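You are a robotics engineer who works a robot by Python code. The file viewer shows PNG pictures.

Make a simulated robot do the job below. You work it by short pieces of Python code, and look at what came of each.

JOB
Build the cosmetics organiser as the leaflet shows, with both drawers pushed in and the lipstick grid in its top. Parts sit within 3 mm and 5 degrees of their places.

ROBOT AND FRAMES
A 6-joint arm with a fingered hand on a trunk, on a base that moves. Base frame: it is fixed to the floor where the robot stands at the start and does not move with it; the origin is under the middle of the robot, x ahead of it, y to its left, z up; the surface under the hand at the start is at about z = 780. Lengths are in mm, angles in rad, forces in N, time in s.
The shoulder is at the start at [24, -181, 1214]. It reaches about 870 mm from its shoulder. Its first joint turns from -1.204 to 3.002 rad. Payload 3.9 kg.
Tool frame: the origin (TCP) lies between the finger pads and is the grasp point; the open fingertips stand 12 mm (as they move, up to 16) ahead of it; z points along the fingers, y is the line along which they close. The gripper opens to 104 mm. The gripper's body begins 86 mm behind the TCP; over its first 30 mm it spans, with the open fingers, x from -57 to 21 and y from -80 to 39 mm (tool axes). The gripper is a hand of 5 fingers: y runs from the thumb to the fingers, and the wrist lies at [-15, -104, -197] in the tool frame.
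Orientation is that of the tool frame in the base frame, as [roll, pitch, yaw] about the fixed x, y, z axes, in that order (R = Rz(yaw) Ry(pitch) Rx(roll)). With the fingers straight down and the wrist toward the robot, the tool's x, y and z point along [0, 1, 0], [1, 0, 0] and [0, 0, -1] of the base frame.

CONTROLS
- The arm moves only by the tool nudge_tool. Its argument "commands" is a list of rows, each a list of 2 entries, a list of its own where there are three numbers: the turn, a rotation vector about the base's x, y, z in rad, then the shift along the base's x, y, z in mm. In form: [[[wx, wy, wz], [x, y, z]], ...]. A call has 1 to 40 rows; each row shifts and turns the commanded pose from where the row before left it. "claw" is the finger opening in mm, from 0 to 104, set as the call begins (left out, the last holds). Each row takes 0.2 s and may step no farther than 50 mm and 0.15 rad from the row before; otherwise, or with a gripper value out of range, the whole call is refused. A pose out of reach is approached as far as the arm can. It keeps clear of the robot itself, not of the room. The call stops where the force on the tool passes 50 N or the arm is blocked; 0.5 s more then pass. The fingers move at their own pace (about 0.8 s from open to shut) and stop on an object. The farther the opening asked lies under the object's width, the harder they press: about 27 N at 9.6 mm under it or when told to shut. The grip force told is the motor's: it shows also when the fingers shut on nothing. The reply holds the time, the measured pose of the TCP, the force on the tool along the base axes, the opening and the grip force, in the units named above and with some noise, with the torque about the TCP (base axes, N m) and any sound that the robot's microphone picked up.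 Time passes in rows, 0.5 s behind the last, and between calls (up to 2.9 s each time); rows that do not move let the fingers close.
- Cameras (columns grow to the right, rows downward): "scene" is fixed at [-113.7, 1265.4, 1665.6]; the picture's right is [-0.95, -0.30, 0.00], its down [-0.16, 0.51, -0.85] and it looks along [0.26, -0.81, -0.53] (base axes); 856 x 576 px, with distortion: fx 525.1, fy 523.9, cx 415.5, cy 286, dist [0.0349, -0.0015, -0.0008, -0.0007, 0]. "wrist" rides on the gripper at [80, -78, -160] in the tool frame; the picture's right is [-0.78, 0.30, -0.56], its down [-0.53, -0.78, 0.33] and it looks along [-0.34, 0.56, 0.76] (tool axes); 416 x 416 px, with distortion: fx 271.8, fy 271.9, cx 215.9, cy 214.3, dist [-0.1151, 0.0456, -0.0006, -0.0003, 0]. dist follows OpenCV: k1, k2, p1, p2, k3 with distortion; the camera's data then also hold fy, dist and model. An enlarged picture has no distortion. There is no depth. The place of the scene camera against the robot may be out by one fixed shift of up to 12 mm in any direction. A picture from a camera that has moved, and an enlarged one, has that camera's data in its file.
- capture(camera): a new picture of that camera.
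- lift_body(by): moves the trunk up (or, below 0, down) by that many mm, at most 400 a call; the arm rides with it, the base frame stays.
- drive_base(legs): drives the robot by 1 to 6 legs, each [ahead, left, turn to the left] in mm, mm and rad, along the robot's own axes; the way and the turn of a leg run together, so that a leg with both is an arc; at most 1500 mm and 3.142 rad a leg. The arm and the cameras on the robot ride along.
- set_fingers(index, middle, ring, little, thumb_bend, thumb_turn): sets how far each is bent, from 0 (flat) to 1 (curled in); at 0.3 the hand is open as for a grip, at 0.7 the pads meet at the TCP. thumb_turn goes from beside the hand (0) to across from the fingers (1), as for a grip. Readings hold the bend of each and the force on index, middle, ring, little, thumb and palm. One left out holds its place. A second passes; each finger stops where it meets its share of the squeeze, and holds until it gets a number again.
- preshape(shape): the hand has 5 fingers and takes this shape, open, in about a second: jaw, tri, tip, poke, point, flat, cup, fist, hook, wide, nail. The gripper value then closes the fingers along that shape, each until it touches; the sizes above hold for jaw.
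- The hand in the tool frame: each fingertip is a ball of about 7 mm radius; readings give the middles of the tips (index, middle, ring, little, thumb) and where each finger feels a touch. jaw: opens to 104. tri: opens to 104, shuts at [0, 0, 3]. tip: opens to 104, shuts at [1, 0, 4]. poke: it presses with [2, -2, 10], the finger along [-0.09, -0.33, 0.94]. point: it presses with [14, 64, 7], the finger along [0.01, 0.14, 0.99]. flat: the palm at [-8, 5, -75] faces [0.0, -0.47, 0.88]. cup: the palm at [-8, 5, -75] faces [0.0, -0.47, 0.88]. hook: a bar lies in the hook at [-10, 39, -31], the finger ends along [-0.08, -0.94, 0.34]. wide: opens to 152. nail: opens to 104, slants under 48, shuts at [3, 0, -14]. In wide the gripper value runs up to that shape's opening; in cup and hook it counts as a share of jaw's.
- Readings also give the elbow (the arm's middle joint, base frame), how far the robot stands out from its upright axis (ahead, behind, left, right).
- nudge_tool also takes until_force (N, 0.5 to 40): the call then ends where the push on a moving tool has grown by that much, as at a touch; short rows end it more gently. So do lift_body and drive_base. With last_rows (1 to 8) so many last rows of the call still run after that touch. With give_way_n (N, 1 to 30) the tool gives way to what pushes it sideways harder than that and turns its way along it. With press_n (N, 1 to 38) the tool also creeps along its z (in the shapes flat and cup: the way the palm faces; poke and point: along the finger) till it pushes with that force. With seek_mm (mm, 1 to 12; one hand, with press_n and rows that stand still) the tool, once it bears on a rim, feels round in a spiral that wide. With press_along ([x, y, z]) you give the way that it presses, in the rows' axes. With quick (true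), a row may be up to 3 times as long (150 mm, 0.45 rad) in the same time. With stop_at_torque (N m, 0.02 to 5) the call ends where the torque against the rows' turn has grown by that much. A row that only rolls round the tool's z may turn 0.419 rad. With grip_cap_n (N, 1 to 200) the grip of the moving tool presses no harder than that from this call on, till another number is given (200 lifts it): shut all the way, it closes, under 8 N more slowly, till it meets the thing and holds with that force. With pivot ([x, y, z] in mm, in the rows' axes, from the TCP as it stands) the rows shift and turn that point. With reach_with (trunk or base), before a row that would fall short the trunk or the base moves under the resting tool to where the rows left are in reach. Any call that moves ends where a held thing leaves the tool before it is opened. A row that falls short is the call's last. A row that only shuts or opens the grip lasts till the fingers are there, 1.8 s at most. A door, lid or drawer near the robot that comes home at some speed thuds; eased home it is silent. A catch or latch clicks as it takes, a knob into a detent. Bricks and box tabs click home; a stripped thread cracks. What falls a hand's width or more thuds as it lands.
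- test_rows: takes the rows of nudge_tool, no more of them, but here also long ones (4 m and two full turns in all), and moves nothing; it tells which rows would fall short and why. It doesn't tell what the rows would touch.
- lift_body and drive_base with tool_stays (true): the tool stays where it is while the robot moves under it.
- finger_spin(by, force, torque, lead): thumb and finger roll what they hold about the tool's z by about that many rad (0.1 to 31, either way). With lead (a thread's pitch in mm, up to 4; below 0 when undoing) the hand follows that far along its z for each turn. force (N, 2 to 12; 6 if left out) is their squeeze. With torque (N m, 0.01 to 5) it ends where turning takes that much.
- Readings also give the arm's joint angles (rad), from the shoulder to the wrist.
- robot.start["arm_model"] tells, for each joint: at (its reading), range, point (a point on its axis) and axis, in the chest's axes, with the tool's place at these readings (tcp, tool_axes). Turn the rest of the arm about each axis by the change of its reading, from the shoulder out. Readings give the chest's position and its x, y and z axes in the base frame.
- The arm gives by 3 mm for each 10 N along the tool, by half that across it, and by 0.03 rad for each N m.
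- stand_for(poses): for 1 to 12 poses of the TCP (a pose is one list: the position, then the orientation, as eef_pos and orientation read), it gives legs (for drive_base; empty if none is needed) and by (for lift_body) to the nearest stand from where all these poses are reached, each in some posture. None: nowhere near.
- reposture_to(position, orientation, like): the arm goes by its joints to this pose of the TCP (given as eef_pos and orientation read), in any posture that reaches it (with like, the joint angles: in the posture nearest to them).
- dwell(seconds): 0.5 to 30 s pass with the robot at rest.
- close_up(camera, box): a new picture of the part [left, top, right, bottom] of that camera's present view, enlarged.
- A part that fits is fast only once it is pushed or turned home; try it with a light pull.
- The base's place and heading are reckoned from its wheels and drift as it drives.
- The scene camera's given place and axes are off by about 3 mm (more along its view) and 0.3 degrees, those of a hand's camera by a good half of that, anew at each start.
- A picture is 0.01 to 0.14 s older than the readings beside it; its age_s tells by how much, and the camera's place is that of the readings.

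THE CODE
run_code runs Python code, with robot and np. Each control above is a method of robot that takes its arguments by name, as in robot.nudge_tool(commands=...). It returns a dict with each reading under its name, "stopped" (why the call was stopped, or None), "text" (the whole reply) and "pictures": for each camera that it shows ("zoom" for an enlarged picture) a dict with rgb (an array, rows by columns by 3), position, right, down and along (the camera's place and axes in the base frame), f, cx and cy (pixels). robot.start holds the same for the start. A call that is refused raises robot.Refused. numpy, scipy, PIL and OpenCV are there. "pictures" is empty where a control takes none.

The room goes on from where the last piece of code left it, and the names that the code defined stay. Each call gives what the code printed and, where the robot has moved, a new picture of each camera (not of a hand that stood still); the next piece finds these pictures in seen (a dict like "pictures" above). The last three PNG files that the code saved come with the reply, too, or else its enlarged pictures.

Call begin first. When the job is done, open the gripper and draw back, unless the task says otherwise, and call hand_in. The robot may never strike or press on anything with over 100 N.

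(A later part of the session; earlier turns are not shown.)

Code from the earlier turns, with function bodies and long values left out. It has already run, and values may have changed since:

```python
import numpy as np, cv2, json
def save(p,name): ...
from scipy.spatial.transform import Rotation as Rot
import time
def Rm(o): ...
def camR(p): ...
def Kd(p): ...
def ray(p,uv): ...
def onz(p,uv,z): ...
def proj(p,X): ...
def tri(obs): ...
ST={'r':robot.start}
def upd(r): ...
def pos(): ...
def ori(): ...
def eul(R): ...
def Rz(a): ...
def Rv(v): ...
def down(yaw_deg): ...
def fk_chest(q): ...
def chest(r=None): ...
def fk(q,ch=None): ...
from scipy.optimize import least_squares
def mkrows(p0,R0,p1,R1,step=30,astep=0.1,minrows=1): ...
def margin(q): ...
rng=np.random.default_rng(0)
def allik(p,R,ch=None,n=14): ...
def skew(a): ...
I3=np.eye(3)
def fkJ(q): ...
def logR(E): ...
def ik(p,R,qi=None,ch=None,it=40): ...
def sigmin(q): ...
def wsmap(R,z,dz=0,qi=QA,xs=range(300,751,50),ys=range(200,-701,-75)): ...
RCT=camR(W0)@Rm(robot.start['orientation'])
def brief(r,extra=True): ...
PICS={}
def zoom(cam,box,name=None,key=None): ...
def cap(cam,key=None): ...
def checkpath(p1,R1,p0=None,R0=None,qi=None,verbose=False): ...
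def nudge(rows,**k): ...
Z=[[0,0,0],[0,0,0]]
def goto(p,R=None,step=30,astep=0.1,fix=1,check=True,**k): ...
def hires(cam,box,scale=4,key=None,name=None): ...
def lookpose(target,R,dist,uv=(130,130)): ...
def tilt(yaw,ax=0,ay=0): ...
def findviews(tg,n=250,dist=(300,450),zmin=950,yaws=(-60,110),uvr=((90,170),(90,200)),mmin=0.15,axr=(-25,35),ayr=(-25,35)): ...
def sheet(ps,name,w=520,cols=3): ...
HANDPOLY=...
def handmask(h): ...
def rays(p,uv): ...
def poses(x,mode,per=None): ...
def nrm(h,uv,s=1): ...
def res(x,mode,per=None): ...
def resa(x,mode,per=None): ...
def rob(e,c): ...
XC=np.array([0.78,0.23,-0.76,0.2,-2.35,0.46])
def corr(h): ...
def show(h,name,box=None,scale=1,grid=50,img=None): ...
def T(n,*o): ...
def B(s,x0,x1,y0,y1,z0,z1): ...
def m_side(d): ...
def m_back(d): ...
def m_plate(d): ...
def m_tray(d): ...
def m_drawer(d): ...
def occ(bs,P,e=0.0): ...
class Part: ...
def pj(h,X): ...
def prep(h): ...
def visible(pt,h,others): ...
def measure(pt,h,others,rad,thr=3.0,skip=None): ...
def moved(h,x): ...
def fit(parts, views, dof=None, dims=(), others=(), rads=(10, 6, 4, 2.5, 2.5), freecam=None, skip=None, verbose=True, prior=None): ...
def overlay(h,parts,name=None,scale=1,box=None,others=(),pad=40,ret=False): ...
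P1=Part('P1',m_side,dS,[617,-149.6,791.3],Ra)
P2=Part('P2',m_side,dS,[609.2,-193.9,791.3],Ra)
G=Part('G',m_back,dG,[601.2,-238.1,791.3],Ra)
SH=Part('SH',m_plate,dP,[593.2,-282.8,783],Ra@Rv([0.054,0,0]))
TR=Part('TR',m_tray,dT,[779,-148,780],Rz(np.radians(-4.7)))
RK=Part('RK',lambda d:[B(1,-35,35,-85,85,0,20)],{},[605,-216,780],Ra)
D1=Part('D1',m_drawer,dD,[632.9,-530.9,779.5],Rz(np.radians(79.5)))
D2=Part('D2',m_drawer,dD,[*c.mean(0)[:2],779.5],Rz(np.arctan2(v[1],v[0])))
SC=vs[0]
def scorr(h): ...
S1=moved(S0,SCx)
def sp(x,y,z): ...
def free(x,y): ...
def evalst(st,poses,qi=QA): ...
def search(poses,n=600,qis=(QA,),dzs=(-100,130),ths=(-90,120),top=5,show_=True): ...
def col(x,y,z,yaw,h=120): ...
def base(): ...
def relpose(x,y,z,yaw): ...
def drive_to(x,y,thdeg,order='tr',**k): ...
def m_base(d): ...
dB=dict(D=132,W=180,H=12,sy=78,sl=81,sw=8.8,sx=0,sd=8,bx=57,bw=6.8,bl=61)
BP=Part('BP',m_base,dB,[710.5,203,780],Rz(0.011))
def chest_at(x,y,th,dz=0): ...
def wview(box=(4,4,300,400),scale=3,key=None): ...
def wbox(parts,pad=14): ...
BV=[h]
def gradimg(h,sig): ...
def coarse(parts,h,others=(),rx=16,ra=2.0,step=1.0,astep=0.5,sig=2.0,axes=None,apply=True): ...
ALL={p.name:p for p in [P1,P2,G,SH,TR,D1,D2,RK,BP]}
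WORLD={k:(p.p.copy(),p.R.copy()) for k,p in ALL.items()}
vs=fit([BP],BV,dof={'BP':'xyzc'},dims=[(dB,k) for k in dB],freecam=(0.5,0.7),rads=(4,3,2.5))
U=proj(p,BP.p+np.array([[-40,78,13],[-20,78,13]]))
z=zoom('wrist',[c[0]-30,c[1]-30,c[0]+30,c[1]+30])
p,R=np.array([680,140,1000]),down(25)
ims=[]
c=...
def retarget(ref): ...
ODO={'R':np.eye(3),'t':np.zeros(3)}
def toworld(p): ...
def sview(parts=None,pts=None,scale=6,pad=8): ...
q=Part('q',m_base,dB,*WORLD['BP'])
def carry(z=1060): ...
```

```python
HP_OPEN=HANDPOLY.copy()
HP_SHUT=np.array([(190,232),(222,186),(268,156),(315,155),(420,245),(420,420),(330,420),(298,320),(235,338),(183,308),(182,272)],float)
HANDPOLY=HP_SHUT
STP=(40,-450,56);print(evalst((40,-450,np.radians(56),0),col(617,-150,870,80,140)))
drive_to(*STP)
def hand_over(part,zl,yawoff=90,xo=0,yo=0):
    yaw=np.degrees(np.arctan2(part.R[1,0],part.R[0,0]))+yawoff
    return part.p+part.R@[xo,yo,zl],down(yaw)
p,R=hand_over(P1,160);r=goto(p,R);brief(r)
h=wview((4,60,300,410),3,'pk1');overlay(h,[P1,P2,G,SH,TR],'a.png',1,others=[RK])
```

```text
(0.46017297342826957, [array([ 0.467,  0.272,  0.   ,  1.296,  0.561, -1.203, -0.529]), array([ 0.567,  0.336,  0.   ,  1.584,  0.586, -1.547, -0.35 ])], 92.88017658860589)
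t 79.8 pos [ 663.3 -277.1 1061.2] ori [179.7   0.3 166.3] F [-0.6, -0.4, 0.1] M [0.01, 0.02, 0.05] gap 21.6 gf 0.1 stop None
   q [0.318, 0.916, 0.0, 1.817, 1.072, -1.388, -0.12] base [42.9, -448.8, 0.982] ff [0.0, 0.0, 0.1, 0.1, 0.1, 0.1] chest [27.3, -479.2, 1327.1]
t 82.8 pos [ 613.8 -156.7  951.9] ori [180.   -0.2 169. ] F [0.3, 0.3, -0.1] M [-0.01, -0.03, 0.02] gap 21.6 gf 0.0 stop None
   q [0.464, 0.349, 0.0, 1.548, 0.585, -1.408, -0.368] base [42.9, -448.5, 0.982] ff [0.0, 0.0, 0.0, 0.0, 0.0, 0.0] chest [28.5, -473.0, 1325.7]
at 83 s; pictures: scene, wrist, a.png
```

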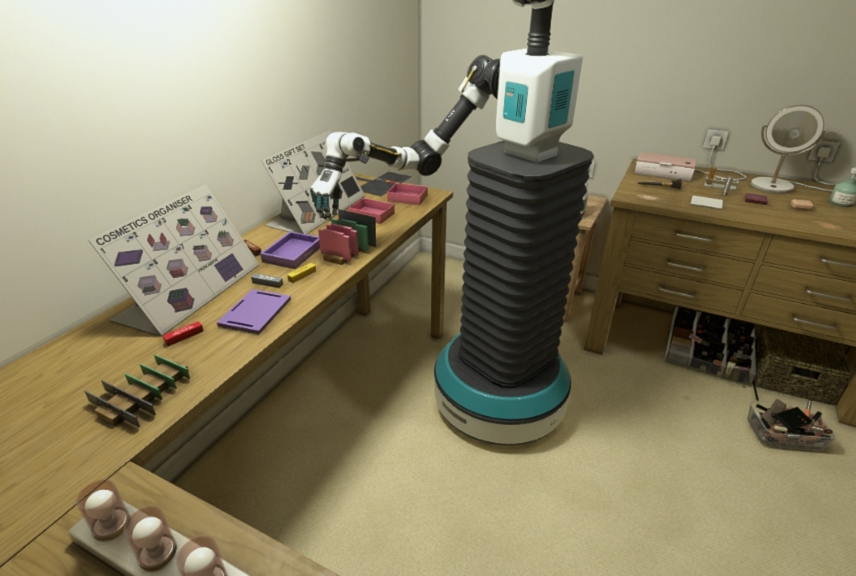

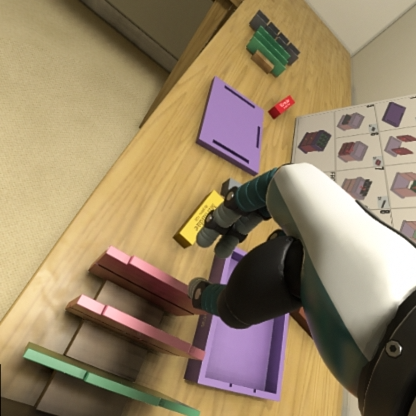

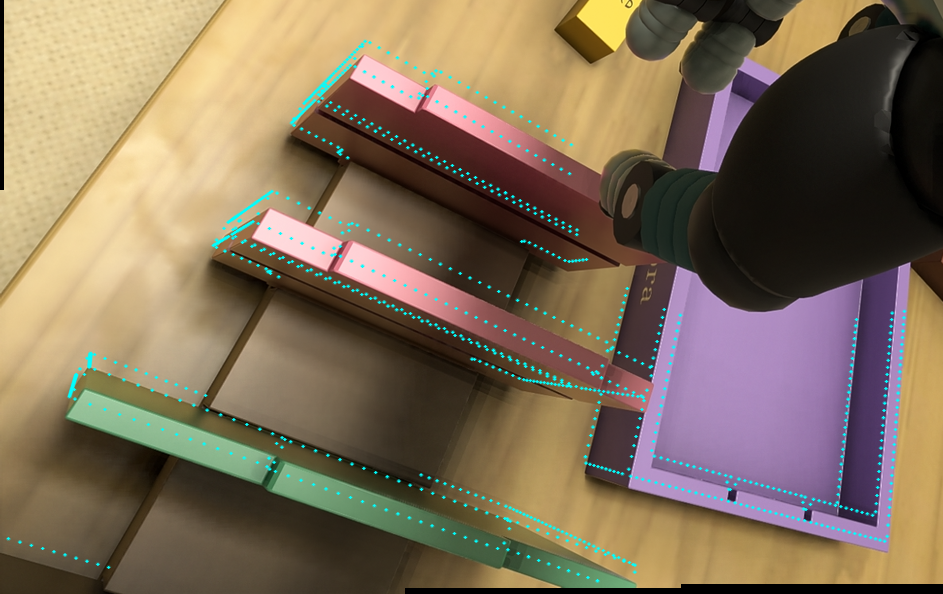

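```python
import inspect
_rep=np.repeat
src_note='freecam may be a 6-vector'
def fit(parts,views,dof=None,dims=(),others=(),rads=(10,6,4,2.5,2.5),freecam=None,skip=None,verbose=True,pw=0.02):
    dof=dof or {p.name:'xyzabc' for p in parts};allp=list(parts)+[o for o in others if o not in parts]
    for h in views: prep(h)
    fc=freecam if isinstance(freecam,list) else [freecam]*len(views)
    fc=[None if c is None else (np.repeat(c,3) if len(c)==2 else np.array(c,float)) for c in fc]
    CX=[np.zeros(6) for h in views]
    for rad in rads:
        M=[]
        for k,h in enumerate(views):
            g=moved(h,CX[k])
            for p in parts:
                m=measure(p,g,allp,rad*min(1,h.get('rs',1)) if rad>3 else rad,skip=skip)
                if m is not None and len(m[0]): M.append((k,p)+m)
        ix=[(p,'xyzabc'.index(c)) for p in parts for c in dof.get(p.name,'')];d0=[d[k] for d,k in dims];kc=[k for k in range(len(views)) if fc[k] is not None]
        def unpack(x):
            dp={p.name:np.zeros(6) for p in parts}
            for (p,j),v in zip(ix,x): dp[p.name][j]=v
            for (d,k),v,v0 in zip(dims,x[len(ix):],d0): d[k]=v0+v
            cx=[c.copy() for c in CX]
            for n,k in enumerate(kc): cx[k]=x[len(ix)+len(dims)+6*n:][:6]
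            return {p.name:(p.p+dp[p.name][:3],Rv(dp[p.name][3:]/100)@p.R) for p in parts},cx
        LOC={p.name:p.local() for p in parts}
        def f(x,raw=False):
            ps,cx=unpack(x);Wd={p.name:(p.local() if dims else LOC[p.name])@ps[p.name][1].T+ps[p.name][0] for p in parts};vs=[moved(h,c) if fc[k] is not None else h for k,(h,c) in enumerate(zip(views,cx))]
            e=np.concatenate([np.einsum('ij,ij->i',pj(vs[k],Wd[p.name][idx])-m,n) for k,p,idx,m,n in M])
            if raw: return e
            return np.concatenate([rob(e,max(0.6,rad/5)),pw*x[:len(ix)+len(dims)]]+[cx[k]/fc[k]*2 for k in kc])
        x0=np.concatenate([np.zeros(len(ix)+len(dims))]+[CX[k] for k in kc])
        s=least_squares(f,x0,max_nfev=15);e=f(s.x,True);ps,CX=unpack(s.x)
        for p in parts: p.p,p.R=ps[p.name]
    FIT['CX']=CX;FIT['inl']=np.mean(np.abs(e)<1)
    if verbose:
        print('fit n',len(e),'med %.2f'%np.median(np.abs(e)),'inl %.2f'%np.mean(np.abs(e)<1))
        try: sd=np.sqrt(np.diag(np.linalg.inv(s.jac.T@s.jac)))
        except: sd=np.zeros(len(s.x))
        for p in parts:
            if dof.get(p.name,''): print('  ',p.name,p.p.round(2),'rpy',np.degrees(eul(p.R)).round(2),'sd',np.array([v for (pp,j),v in zip(ix,sd) if pp is p]).round(2))
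        if dims: print('  ',[(k,round(float(d[k]),2)) for d,k in dims])
        for k in kc: print('   cam',k,CX[k].round(2))
    return [moved(h,c) for h,c in zip(views,CX)]
FIT={};HELD={'p':None}
def applyT(Rr,t):
    ODO['R'],ODO['t']=Rr@ODO['R'],Rr@ODO['t']+t;sync()
def sync():
    for k,p in ALL.items():
        if k in WORLD: p.p=ODO['R']@WORLD[k][0]+ODO['t'];p.R=ODO['R']@WORLD[k][1]
def planar(c):
    cw=ODO['R'].T@(c-ODO['t']);a=np.arctan2(ODO['R'][1,0],ODO['R'][0,0]);ODO['R']=Rz(a);t=c-ODO['R']@cw;t[2]=0;ODO['t']=t;sync()
def reloc(h,parts,others=(),docoarse=True,rx=16,ra=2.0,skip=None):
    c=np.mean([p.p for p in parts],axis=0);p0=parts[0].p.copy()
    if docoarse:
        planar(c);Rr,t=coarse(parts,h,others,rx=rx,ra=ra,apply=False);applyT(Rr,t)
    g=fit(parts,[h],dof={'-':''},others=others,freecam=(10,10,1.5,3,3,30),rads=(8,5,3,2.5) if docoarse else (6,4,2.5),skip=skip)[0]
    Rr=camR(h).T@camR(g);t=h['position']-Rr@g['position'];applyT(Rr,t)
    print('reloc: moved',(parts[0].p-p0).round(1),parts[0].name,parts[0].p.round(1),np.degrees(eul(parts[0].R)).round(2))
reloc(h,[P1,P2,G,SH,TR],[RK]);overlay(h,[P1,P2,G,SH,TR],'a.png',1,others=[RK])
```

```text
coarse 2.95 0.76 0.0 [ 1. -4.  0.]
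fit n 917 med 0.21 inl 0.95
   cam 0 [ 0.47  0.27  0.02 -2.15  0.94  0.93]
reloc: moved [ 0.9 -3.7  0.2] P1 [ 614.8 -158.7  792.5] [  0.15  -0.02 -11.01]
at 83 s; pictures: a.png
```

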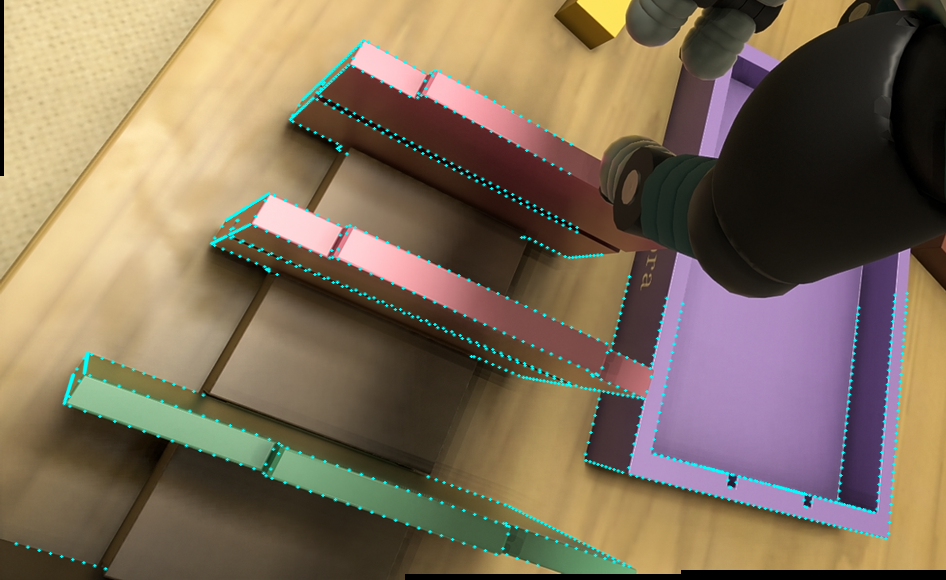

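```python
dev=np.mean([logR((camR(h)@h['R'])@RCT.T) for h in [PICS[k] for k in PICS if k.startswith('cal_')]],axis=0)
RCTc=Rv(dev)@RCT   # corrected camera axes in the tool frame
PCTc=np.array([80,-78,-160.])+RCTc.T@XC[:3]
def handof(h): R=camR(h).T@RCTc;return h['position']-R@PCTc,R
def campose():
    p=dict(robot.capture(camera='wrist')['pictures']['wrist']);U,_,Vt=np.linalg.svd(camR(p));p['right'],p['down'],p['along']=U@Vt;return corr(p)
def hand(): return handof(campose())
def hgoto(p,R,tol=0.35,n=3,atol=0.003,**k):
    r=None
    for i in range(n):
        hp,hR=hand();e=np.array(p)-hp;dR=R@hR.T
        if np.linalg.norm(e)<tol and np.linalg.norm(logR(dR))<atol: break
        r=goto(pos()+e,dR@ori(),fix=0,**k)
        if r['stopped']: break
    hp,hR=hand();print('hgoto err',(np.array(p)-hp).round(2),np.degrees(logR(R@hR.T)).round(2));return r
hp,hR=hand();print(hp-pos(),np.degrees(logR(hR@ori().T)))
p,R=hand_over(P1,112);hgoto(p,R)
p,R=hand_over(P1,76);r=goto(pos()+[0,0,-36],step=10,fix=0,until_force=4);brief(r);hp,hR=hand();print(hp-p)
h=wview((60,150,300,400),3);show(h,'a.png',None,1,0);s=sview([P1,P2,G],pad=20);show(s,'b.png',None,1.3,0)
```

```text
[ 1.656  1.224 -0.631] [-0.02  -0.058  0.037]
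hgoto err [-1.47 -0.74 -1.27] [-0.03 -0.09 -0.13]
t 86.8 pos [ 614.4 -160.3  871.8] ori [-180.     0.   169.1] F [-0.1, 0.5, 0.3] M [0.0, -0.01, 0.0] gap 21.6 gf 0.1 stop None
   q [0.412, 0.312, 0.0, 1.374, 0.579, -1.21, -0.478] base [42.9, -448.5, 0.982] ff [0.1, 0.0, 0.0, 0.1, 0.1, 0.0] chest [28.5, -472.8, 1325.7]
[ 0.816 -0.26   1.492]
at 87 s; pictures: scene, wrist, a.png, b.png
```

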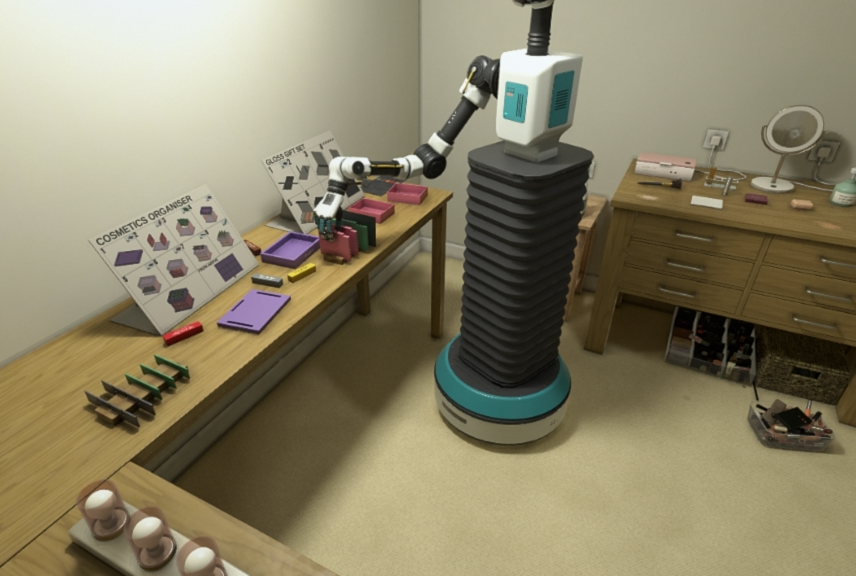

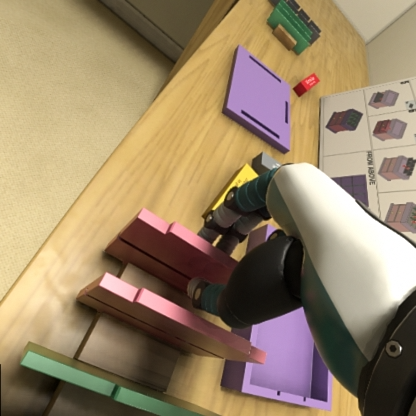

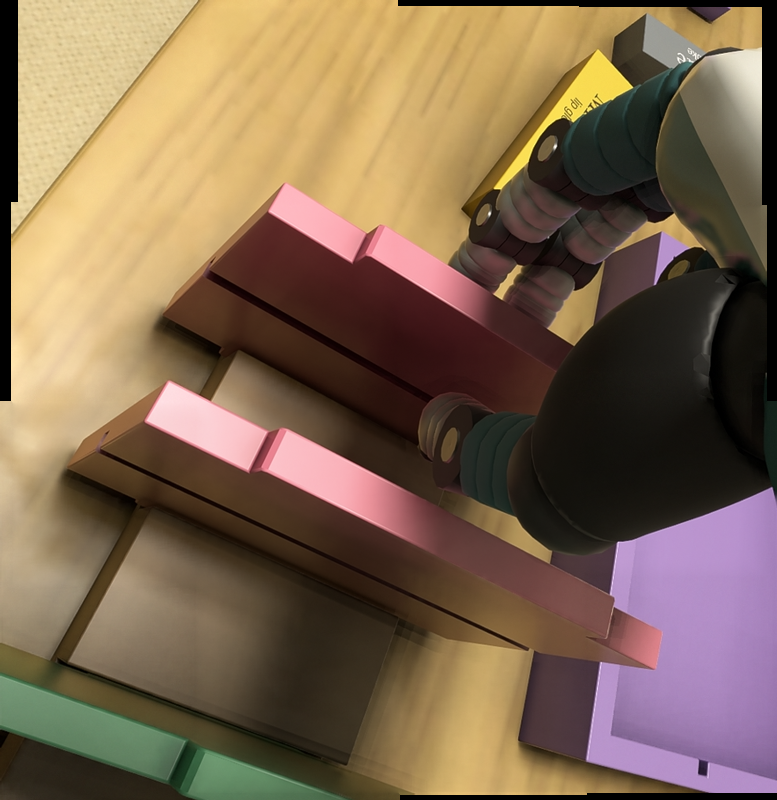

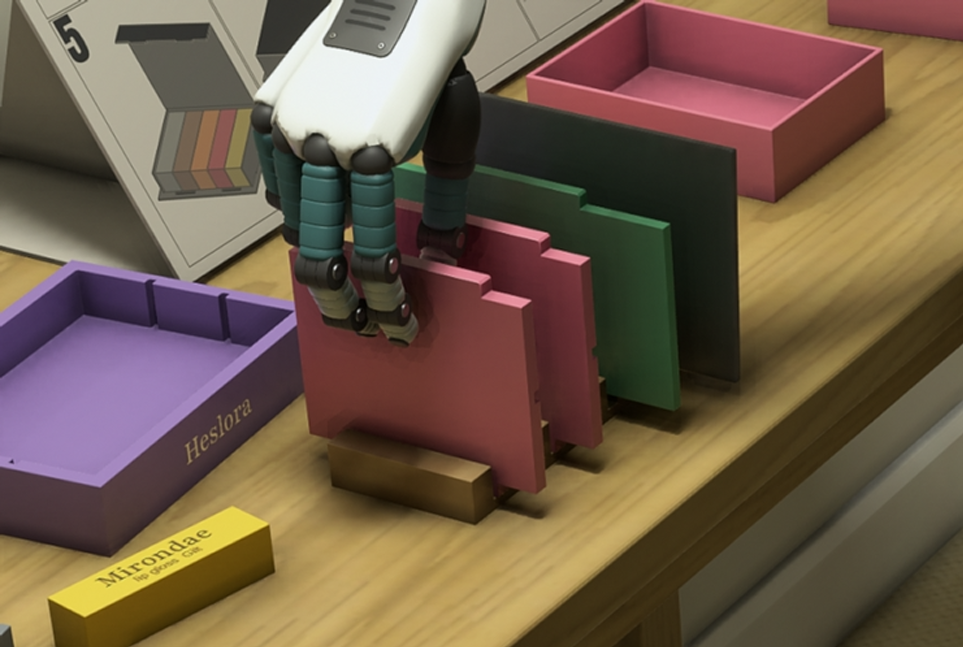

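```python
def grab(part):
    hp,hR=hand();HELD.update(p=part,t=hR.T@(part.p-hp),R=hR.T@part.R);WORLD.pop(part.name,None)
def follow(h=None):
    hp,hR=hand() if h is None else handof(h);q=HELD['p'];q.p=hp+hR@HELD['t'];q.R=hR@HELD['R']
def regrab(h):
    hp,hR=handof(h);q=HELD['p'];t=hR.T@(q.p-hp);R=hR.T@q.R
    print('in hand',t.round(2),'change',(t-HELD['t']).round(2),np.degrees(logR(R@HELD['R'].T)).round(2));HELD.update(t=t,R=R)
def ftxt(r): print('   tips',r['fingertips'],'ff',r['finger forces'],'bend',r['bend'],[l for l in r['text'].split('\n') if any(w in l for w in('sound','touch','heard','felt','seek'))])
r=nudge([Z]*5,claw=0);brief(r);ftxt(r);grab(P1)
r=nudge([[[0,0,0],[0,0,5]]]*8);brief(r);ftxt(r)
h=wview((60,150,300,400),4);follow(h);s=sview([P1],pad=12)
overlay(h,[P1],'a.png',1,others=[P2]);overlay(s,[P1],'b.png',2)
```

```text
t 89.0 pos [ 614.2 -160.2  871.6] ori [-180.     0.   169.1] F [-0.2, 0.4, 0.2] M [-0.03, 0.0, -0.02] gap 1.6 gf 27.2 stop None
   q [0.412, 0.312, 0.0, 1.374, 0.579, -1.21, -0.478] base [42.9, -448.5, 0.982] ff [12.7, 12.8, 0.0, 0.0, 25.3, 0.0] chest [28.6, -472.8, 1325.7]
   tips [[9.5, 6.6, 3.8], [-9.5, 7.6, 3.0], [-25.6, -5.5, -64.3], [-36.0, -6.0, -69.8], [-0.4, -9.7, 2.7]] ff [12.7, 12.8, 0.0, 0.0, 25.3, 0.0] bend [0.69, 0.7, 1.0, 1.0, 0.68, 1.0] ['touch: [[8.9, 2.8, 3.7], [-10.3, 3.1, 1.9], -, -, [0.4, -4.7, 3.4]]']
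t 91.1 pos [ 615.1 -159.7  911. ] ori [-180.     0.   169.1] F [0.5, 0.1, -0.8] M [-0.01, -0.01, 0.0] gap 1.4 gf 27.2 stop None
   q [0.428, 0.337, 0.0, 1.47, 0.583, -1.307, -0.422] base [42.9, -448.5, 0.982] ff [14.4, 13.1, 0.0, 0.0, 27.5, 0.0] chest [28.7, -472.8, 1325.7]
   tips [[10.2, 5.9, 4.7], [-9.5, 7.6, 3.0], [-24.8, -5.0, -66.2], [-36.9, -4.8, -70.8], [-1.2, -9.8, 4.1]] ff [14.4, 13.1, 0.0, 0.0, 27.5, 0.0] bend [0.7, 0.7, 1.0, 1.0, 0.68, 1.0] ['touch: [[9.2, 1.8, 4.2], [-10.8, 2.8, 3.4], -, -, [0.1, -4.8, 3.1]]']
at 91 s; pictures: scene, wrist, a.png, b.png
```

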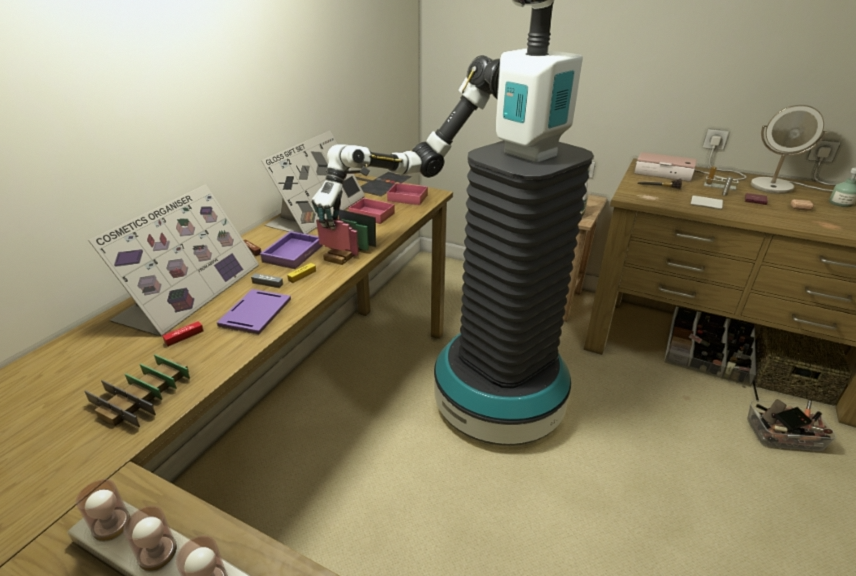

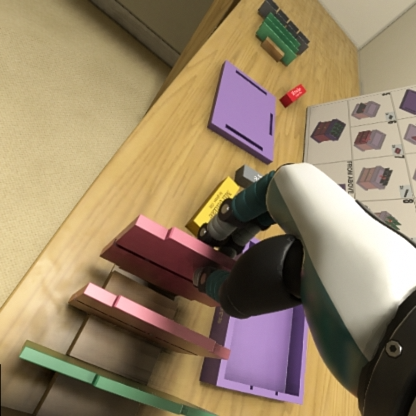

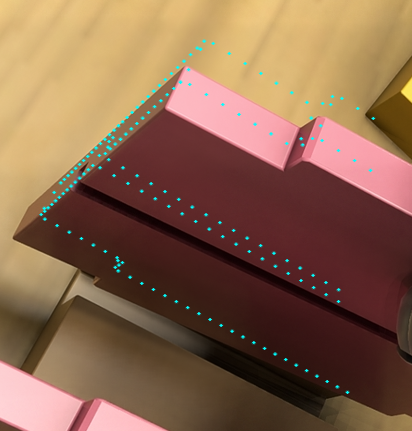

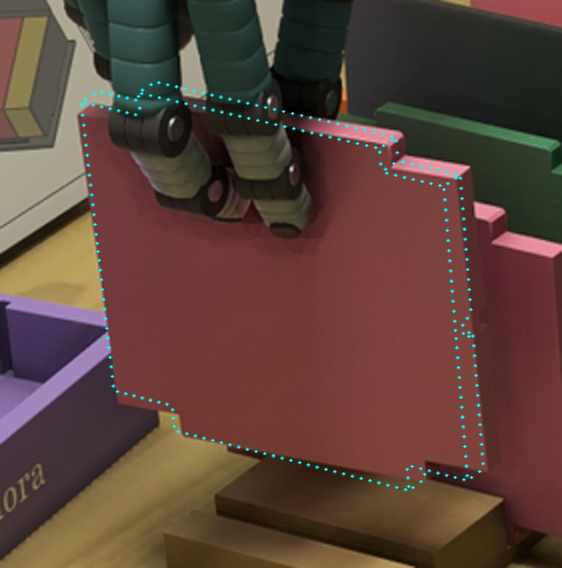

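```python
def escore(h,X,T,sig):
    gx,gy=gradimg(h,sig);H,W=gx.shape[:2];n=X.shape[0];Xf=X.reshape(-1,3);uv=pj(h,Xf);t=pj(h,Xf+T.reshape(-1,3))-uv;t/=np.linalg.norm(t,axis=1,keepdims=True)+1e-9
    uv=uv.round().astype(int);ins=(uv[:,0]>=0)&(uv[:,0]<W)&(uv[:,1]>=0)&(uv[:,1]<H);u=np.clip(uv[:,0],0,W-1);v=np.clip(uv[:,1],0,H-1)
    a,b=gx[v,u],gy[v,u];gn=np.linalg.norm(-a*t[:,1:]+b*t[:,:1],axis=1);gt=np.linalg.norm(a*t[:,:1]+b*t[:,1:],axis=1)
    return (np.sqrt(np.clip(gn-3*gt,0,12))*ins*(h['mask'][v,u]>0)).reshape(n,-1).mean(1)
def cem(part,views,piv,sd=(1.5,1.5,1.5,4,4,4),others=(),wts=None,n=1200):
    D=[]
    for h in views:
        prep(h);ok,X,uv=visible(part,h,[part]+list(others));i=rng.permutation(np.nonzero(ok)[0])[:160];D.append((X[i]-piv,part.R.T[part.ax[i]]))
    pop=rng.normal(size=(n*2,6))*sd;wts=wts or [1]*len(views)
    for it,sig in enumerate((8,8,5,5,3,3,2,2,1.5)):
        Rs=Rot.from_rotvec(np.radians(pop[:,3:])).as_matrix();sc=0
        for h,(X,T),w in zip(views,D,wts):
            s_=sig if h.get('cam')=='wrist' else max(1.0,sig/2)
            sc=sc+w*escore(h,np.einsum('nij,mj->nmi',Rs,X)+piv+pop[:,None,:3],np.einsum('nij,mj->nmi',Rs,T),s_)
        el=pop[np.argsort(-sc)[:n//20]];best=el[0];bs=sc.max()
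        pop=el[rng.integers(len(el),size=n)]+rng.multivariate_normal(np.zeros(6),0.35*np.cov(el.T)+np.diag((0.02*np.array(sd))**2+1e-9),size=n);pop[:len(el)]=el
    Rr=Rv(np.radians(best[3:]));part.p=Rr@(part.p-piv)+piv+best[:3];part.R=Rr@part.R;print('cem',round(float(bs),2),best.round(1))
def handcaps(s,hp,hR,r=17):
    # mask the hand in a scene view
    prep(s);m=s['mask'];tips=np.array(ST['r']['fingertips'])
    segs=[([tips[0][0],tips[0][1],3],[8,30,-20]),([8,30,-20],[8,35,-85]),([tips[1][0],tips[1][1],3],[-10,30,-20]),([-10,30,-20],[-10,35,-85]),([-28,20,-45],[-28,35,-85]),([-44,20,-55],[-44,30,-85]),([0,tips[4][1],3],[0,-25,-30]),([0,-25,-30],[0,-35,-110])]
    for a,b in segs:
        X=hp+np.array([a,b],float)@hR.T;u=pj(s,X);k=s['f']/((X[0]-s['position'])@s['along'])
        cv2.line(m,tuple(np.int32(u[0])),tuple(np.int32(u[1])),0,int(2*r*k*0.8))
hp,hR=handof(h);handcaps(s,hp,hR)
t=time.time();cem(P1,[h,s],hp);print(time.time()-t)
vs=fit([P1],[h,s],freecam=[None,(1,0.2)],rads=(5,3,2.5));regrab(h)
overlay(vs[0],[P1],'a.png',2,others=[P2]);overlay(vs[1],[P1],'b.png',2)
```

```text
cem 5.37 [-1.1 -1.6 -1.  -0.3  1.2  3.7]
3.8062427043914795
fit n 341 med 0.32 inl 0.87
   P1 [ 612.99 -160.25  831.9 ] rpy [-0.38  1.32 -6.79] sd [0.07 0.1  0.35 0.1  0.09 0.11]
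   cam 1 [-0.42 -0.16 -0.13  0.01  0.02 -0.03]
in hand [ 3.24 -2.3  78.47] change [ 2.67 -2.59  1.2 ] [ 0.7   1.28 -4.07]
at 91 s; pictures: a.png, b.png
```

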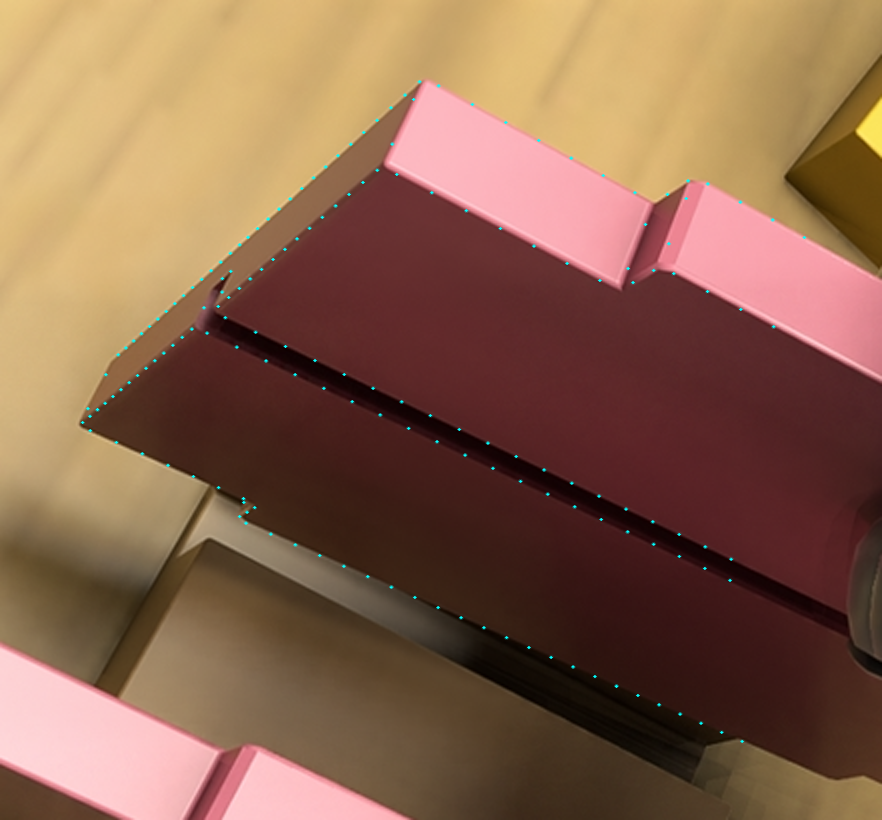

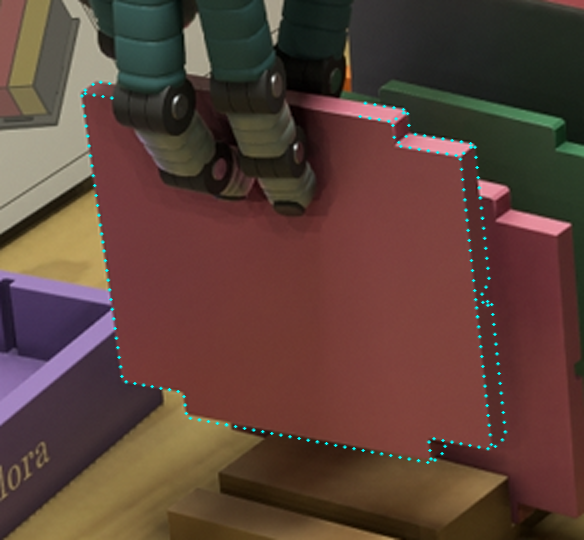

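```python
def pose_for(tp,tR):
    hR=tR@HELD['R'].T;return tp-hR@HELD['t'],hR
r=goto(pos()+[0,0,70],fix=0,step=20);carry()
drive_to(150,-50,56)
def T_side(sg,dz=0,flip=False): return BP.p+BP.R@[0,sg*77.5,14+dz],BP.R@(Rz(np.pi) if flip else I3)
p,R=pose_for(*T_side(1,45));checkpath(p,R,verbose=True);r=goto(p,R,fix=0,step=25);r=upd(robot.dwell(seconds=0.6));brief(r);ftxt(r)
h=wview((40,150,300,410),4);follow(h);overlay(h,[P1,BP],'a.png',1)
```

```text
t 98.0 pos [ 723.1  -60.9 1060.6] ori [179.6  -0.3 166. ] F [-0.8, 0.4, 0.0] M [0.02, 0.0, 0.0] gap 0.0 gf 27.1 stop stopped in leg 1: the held thing left the tool; the commanded pose is now the measured one
   q [0.325, 0.908, 0.0, 1.813, 1.068, -1.389, -0.115] base [99.4, -233.2, 0.983] ff [0.0, 0.0, 0.1, 0.1, 0.0, 0.0] chest [89.8, -264.8, 1326.6]
path margin 0.47 err 63.4 dq 0.21 sig 28 [ 0.959  0.066  0.     0.687  0.328 -1.073 -0.592]
path margin 0.47 err 63.4 dq 0.21 sig 28 [ 0.959  0.066  0.     0.687  0.328 -1.073 -0.592]
Traceback (most recent call last):
  File "code36", line 7, in <module>
    p,R=pose_for(*T_side(1,45));checkpath(p,R,verbose=True);r=goto(p,R,fix=0,step=25);r=upd(robot.dwell(seconds=0.6));brief(r);ftxt(r)
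                                                              ~~~~^^^^^^^^^^^^^^^^^^^
  File "code8", line 31, in goto
    if not ok: checkpath(p,R,verbose=True);raise RuntimeError('path not feasible')
                                           ^^^^^^^^^^^^^^^^^^^^^^^^^^^^^^^^^^^^^^^
RuntimeError: path not feasible
at 98 s; pictures: scene, wrist
```

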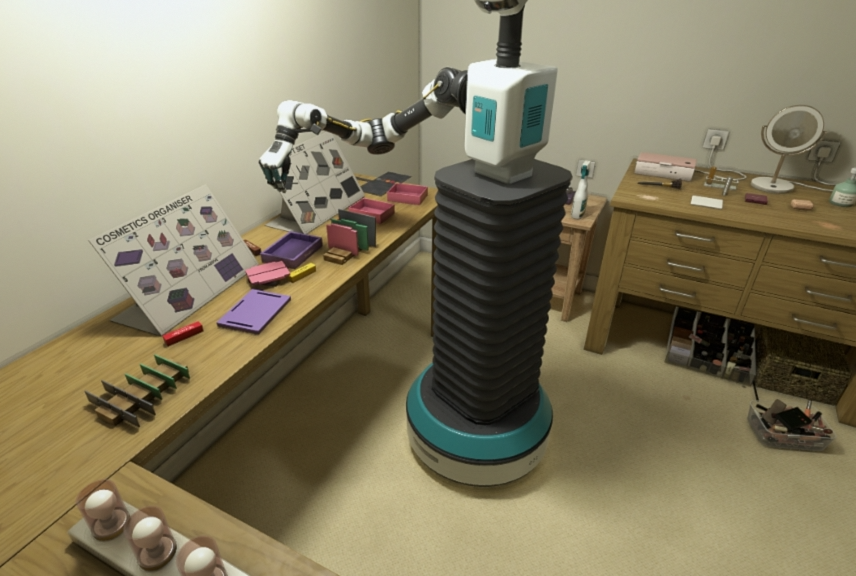

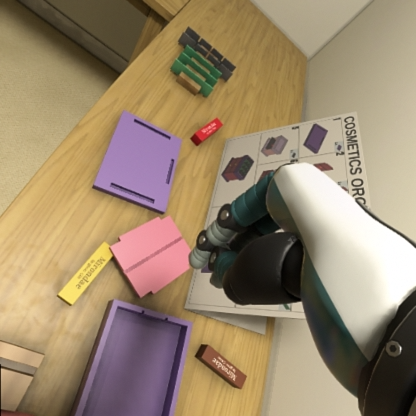

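```python
print(ST['r']['text'])
HELD['p']=None
h=wview((30,90,260,415),4,'drop1');show(h,'a.png',None,1,50)
s=hires('scene',[210,220,350,335],6);show(s,'b.png',None,1.3,0)
```

```text
clock: 98.0
eef_pos: [723.1, -60.9, 1060.6]
orientation: [3.135, -0.006, 2.898]
force: [-0.8, 0.4, 0.0]
moment: [0.02, 0.0, 0.0]
finger_gap: 0.0
grasp_force: 27.1
shape: tri
bend: [0.72, 0.75, 1.0, 1.0, 0.8, 1.0]
finger forces: [0.0, 0.0, 0.1, 0.1, 0.0, 0.0]
fingertips: [[9.0, -1.0, 1.6], [-9.5, -7.5, -4.6], [-24.8, -5.0, -66.2], [-36.9, -4.8, -70.8], [0.0, 9.6, -4.1]]
joint angles: [0.325, 0.908, 0.0, 1.813, 1.068, -1.389, -0.115]
elbow: [525.0, -395.1, 1143.1]
trunk travel left (down, up): [-429.0, 28.0]
robot x, y, heading: [99.4, -233.2, 0.983]
stands out: [535.0, 317.0, 295.0, 522.0]
chest position: [89.8, -264.8, 1326.6]
chest axes: [[0.5515, 0.8342, -0.0006], [-0.8342, 0.5515, 0.0057], [0.0051, -0.0026, 1.0]]
heard: thud, thud
stopped in leg 1: the held thing left the tool; the commanded pose is now the measured one
at 98 s; pictures: a.png, b.png
```

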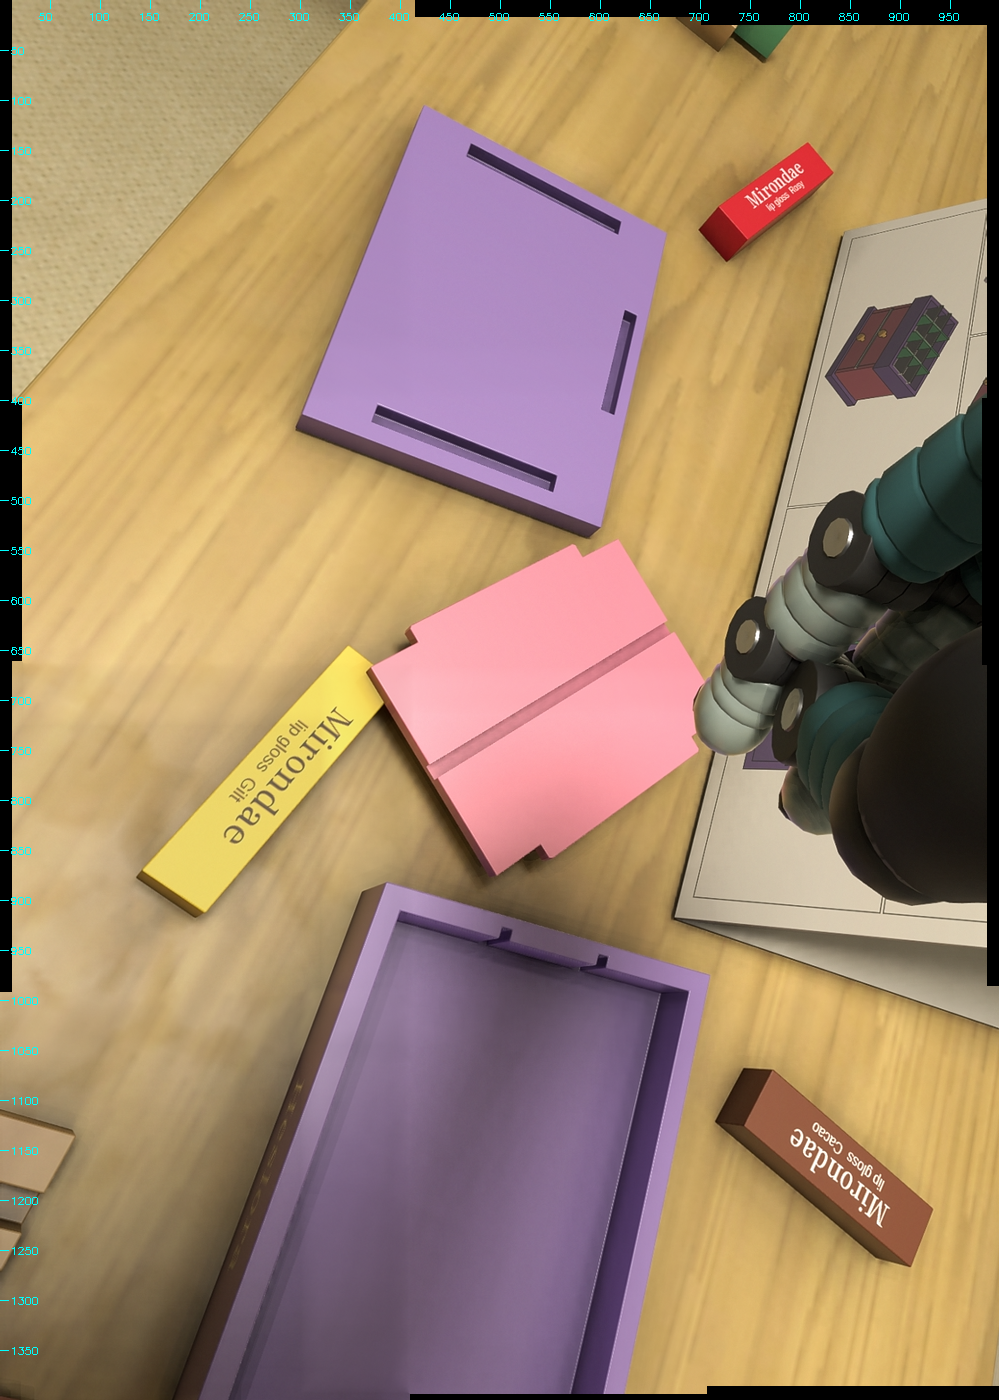

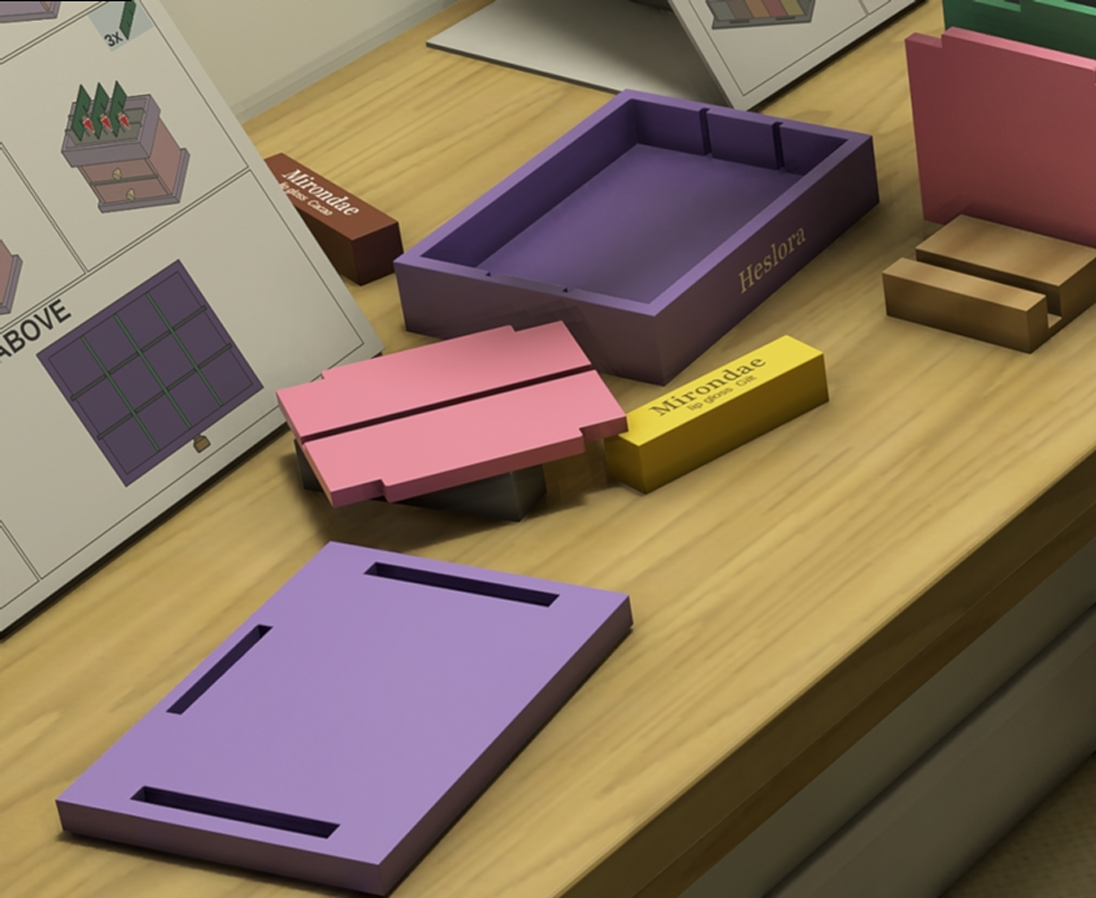

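```python
WORLD.pop('P1',None)
reloc(h,[BP],[],rx=14)
fit([TR],[h],dof={'TR':'xyc'},rads=(10,6,4,2.5));print('tray before',ODO['R']@WORLD['TR'][0]+ODO['t'],np.degrees(eul(ODO['R']@WORLD['TR'][1])));toworld(TR)
c=np.array([onz(h,uv,808) for uv in((372,670),(618,540),(497,874))]);print(c,np.linalg.norm(c[1]-c[0]),np.linalg.norm(c[2]-c[0]))
ex=(c[1]-c[0]);ex/=np.linalg.norm(ex);ey=np.array([0,0,-1.]);ez=np.cross(ex,ey);print(ez,c[2]-c[0])
P1.R=np.c_[ex,ey,ez];P1.p=(c[1]+c[2])/2-[0,0,4]-ez*44.7
fit([P1],[h],dof={'P1':'xyzc'},rads=(10,6,4,2.5));toworld(P1);overlay(h,[P1,BP,TR],'a.png',0.8)
r=nudge([Z]*2,claw=22)
drive_to(35,-480,56)
p,R=hand_over(P2,160);r=goto(p,R,fix=0);r=upd(robot.dwell(seconds=0.5))
h=wview((4,150,300,410),3);reloc(h,[P2,G,SH,TR],[RK]);overlay(h,[P2,G,SH,TR],'b.png',1,others=[RK])
```

```text
coarse 3.7 1.47 -1.0 [-2.  2.  0.]
fit n 572 med 0.26 inl 0.90
   cam 0 [-2.61  0.74  1.15 -2.07 -0.27 -6.14]
reloc: moved [-1.3  2.7 -1.6] BP [710.7 197.2 779.5] [ 0.12  0.02 -0.78]
fit n 235 med 0.28 inl 0.80
   TR [ 769.04 -157.6   778.26] rpy [ 0.12  0.03 -5.26] sd [0.04 0.04 0.08]
tray before [ 771.903 -157.305  778.257] [ 0.116  0.028 -5.989]
[[695.426   9.448 808.   ]
 [779.541  95.436 808.   ]
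 [758.772 -52.717 808.   ]] 120.28849057899053 88.75466906264113
[-0.715  0.699  0.   ] [ 63.347 -62.166   0.   ]
fit n 333 med 0.32 inl 0.91
   P1 [799.48 -10.9  807.17] rpy [-90.     0.    45.27] sd [0.1  0.11 0.36 0.08]
t 103.0 pos [ 657.  -300.3 1059.8] ori [179.7  -0.3 166.2] F [0.6, -0.2, 0.3] M [0.02, -0.01, -0.01] gap 20.2 gf 0.0 stop None
   q [0.326, 0.902, 0.0, 1.817, 1.063, -1.393, -0.112] base [35.7, -476.4, 0.991] ff [0.0, 0.0, 0.1, 0.0, 0.1, 0.0] chest [25.9, -506.0, 1327.2]
coarse 2.72 0.82 1.0 [ 5. -4.  0.]
fit n 706 med 0.40 inl 0.77
   cam 0 [ 1.53 -0.18 -1.9  -1.33  4.64  4.31]
reloc: moved [ 4.5 -4.1  3.7] P2 [ 604.8 -203.   794.7] [  0.16  -0.26 -10.92]
at 105 s; pictures: scene, wrist, a.png, b.png
```

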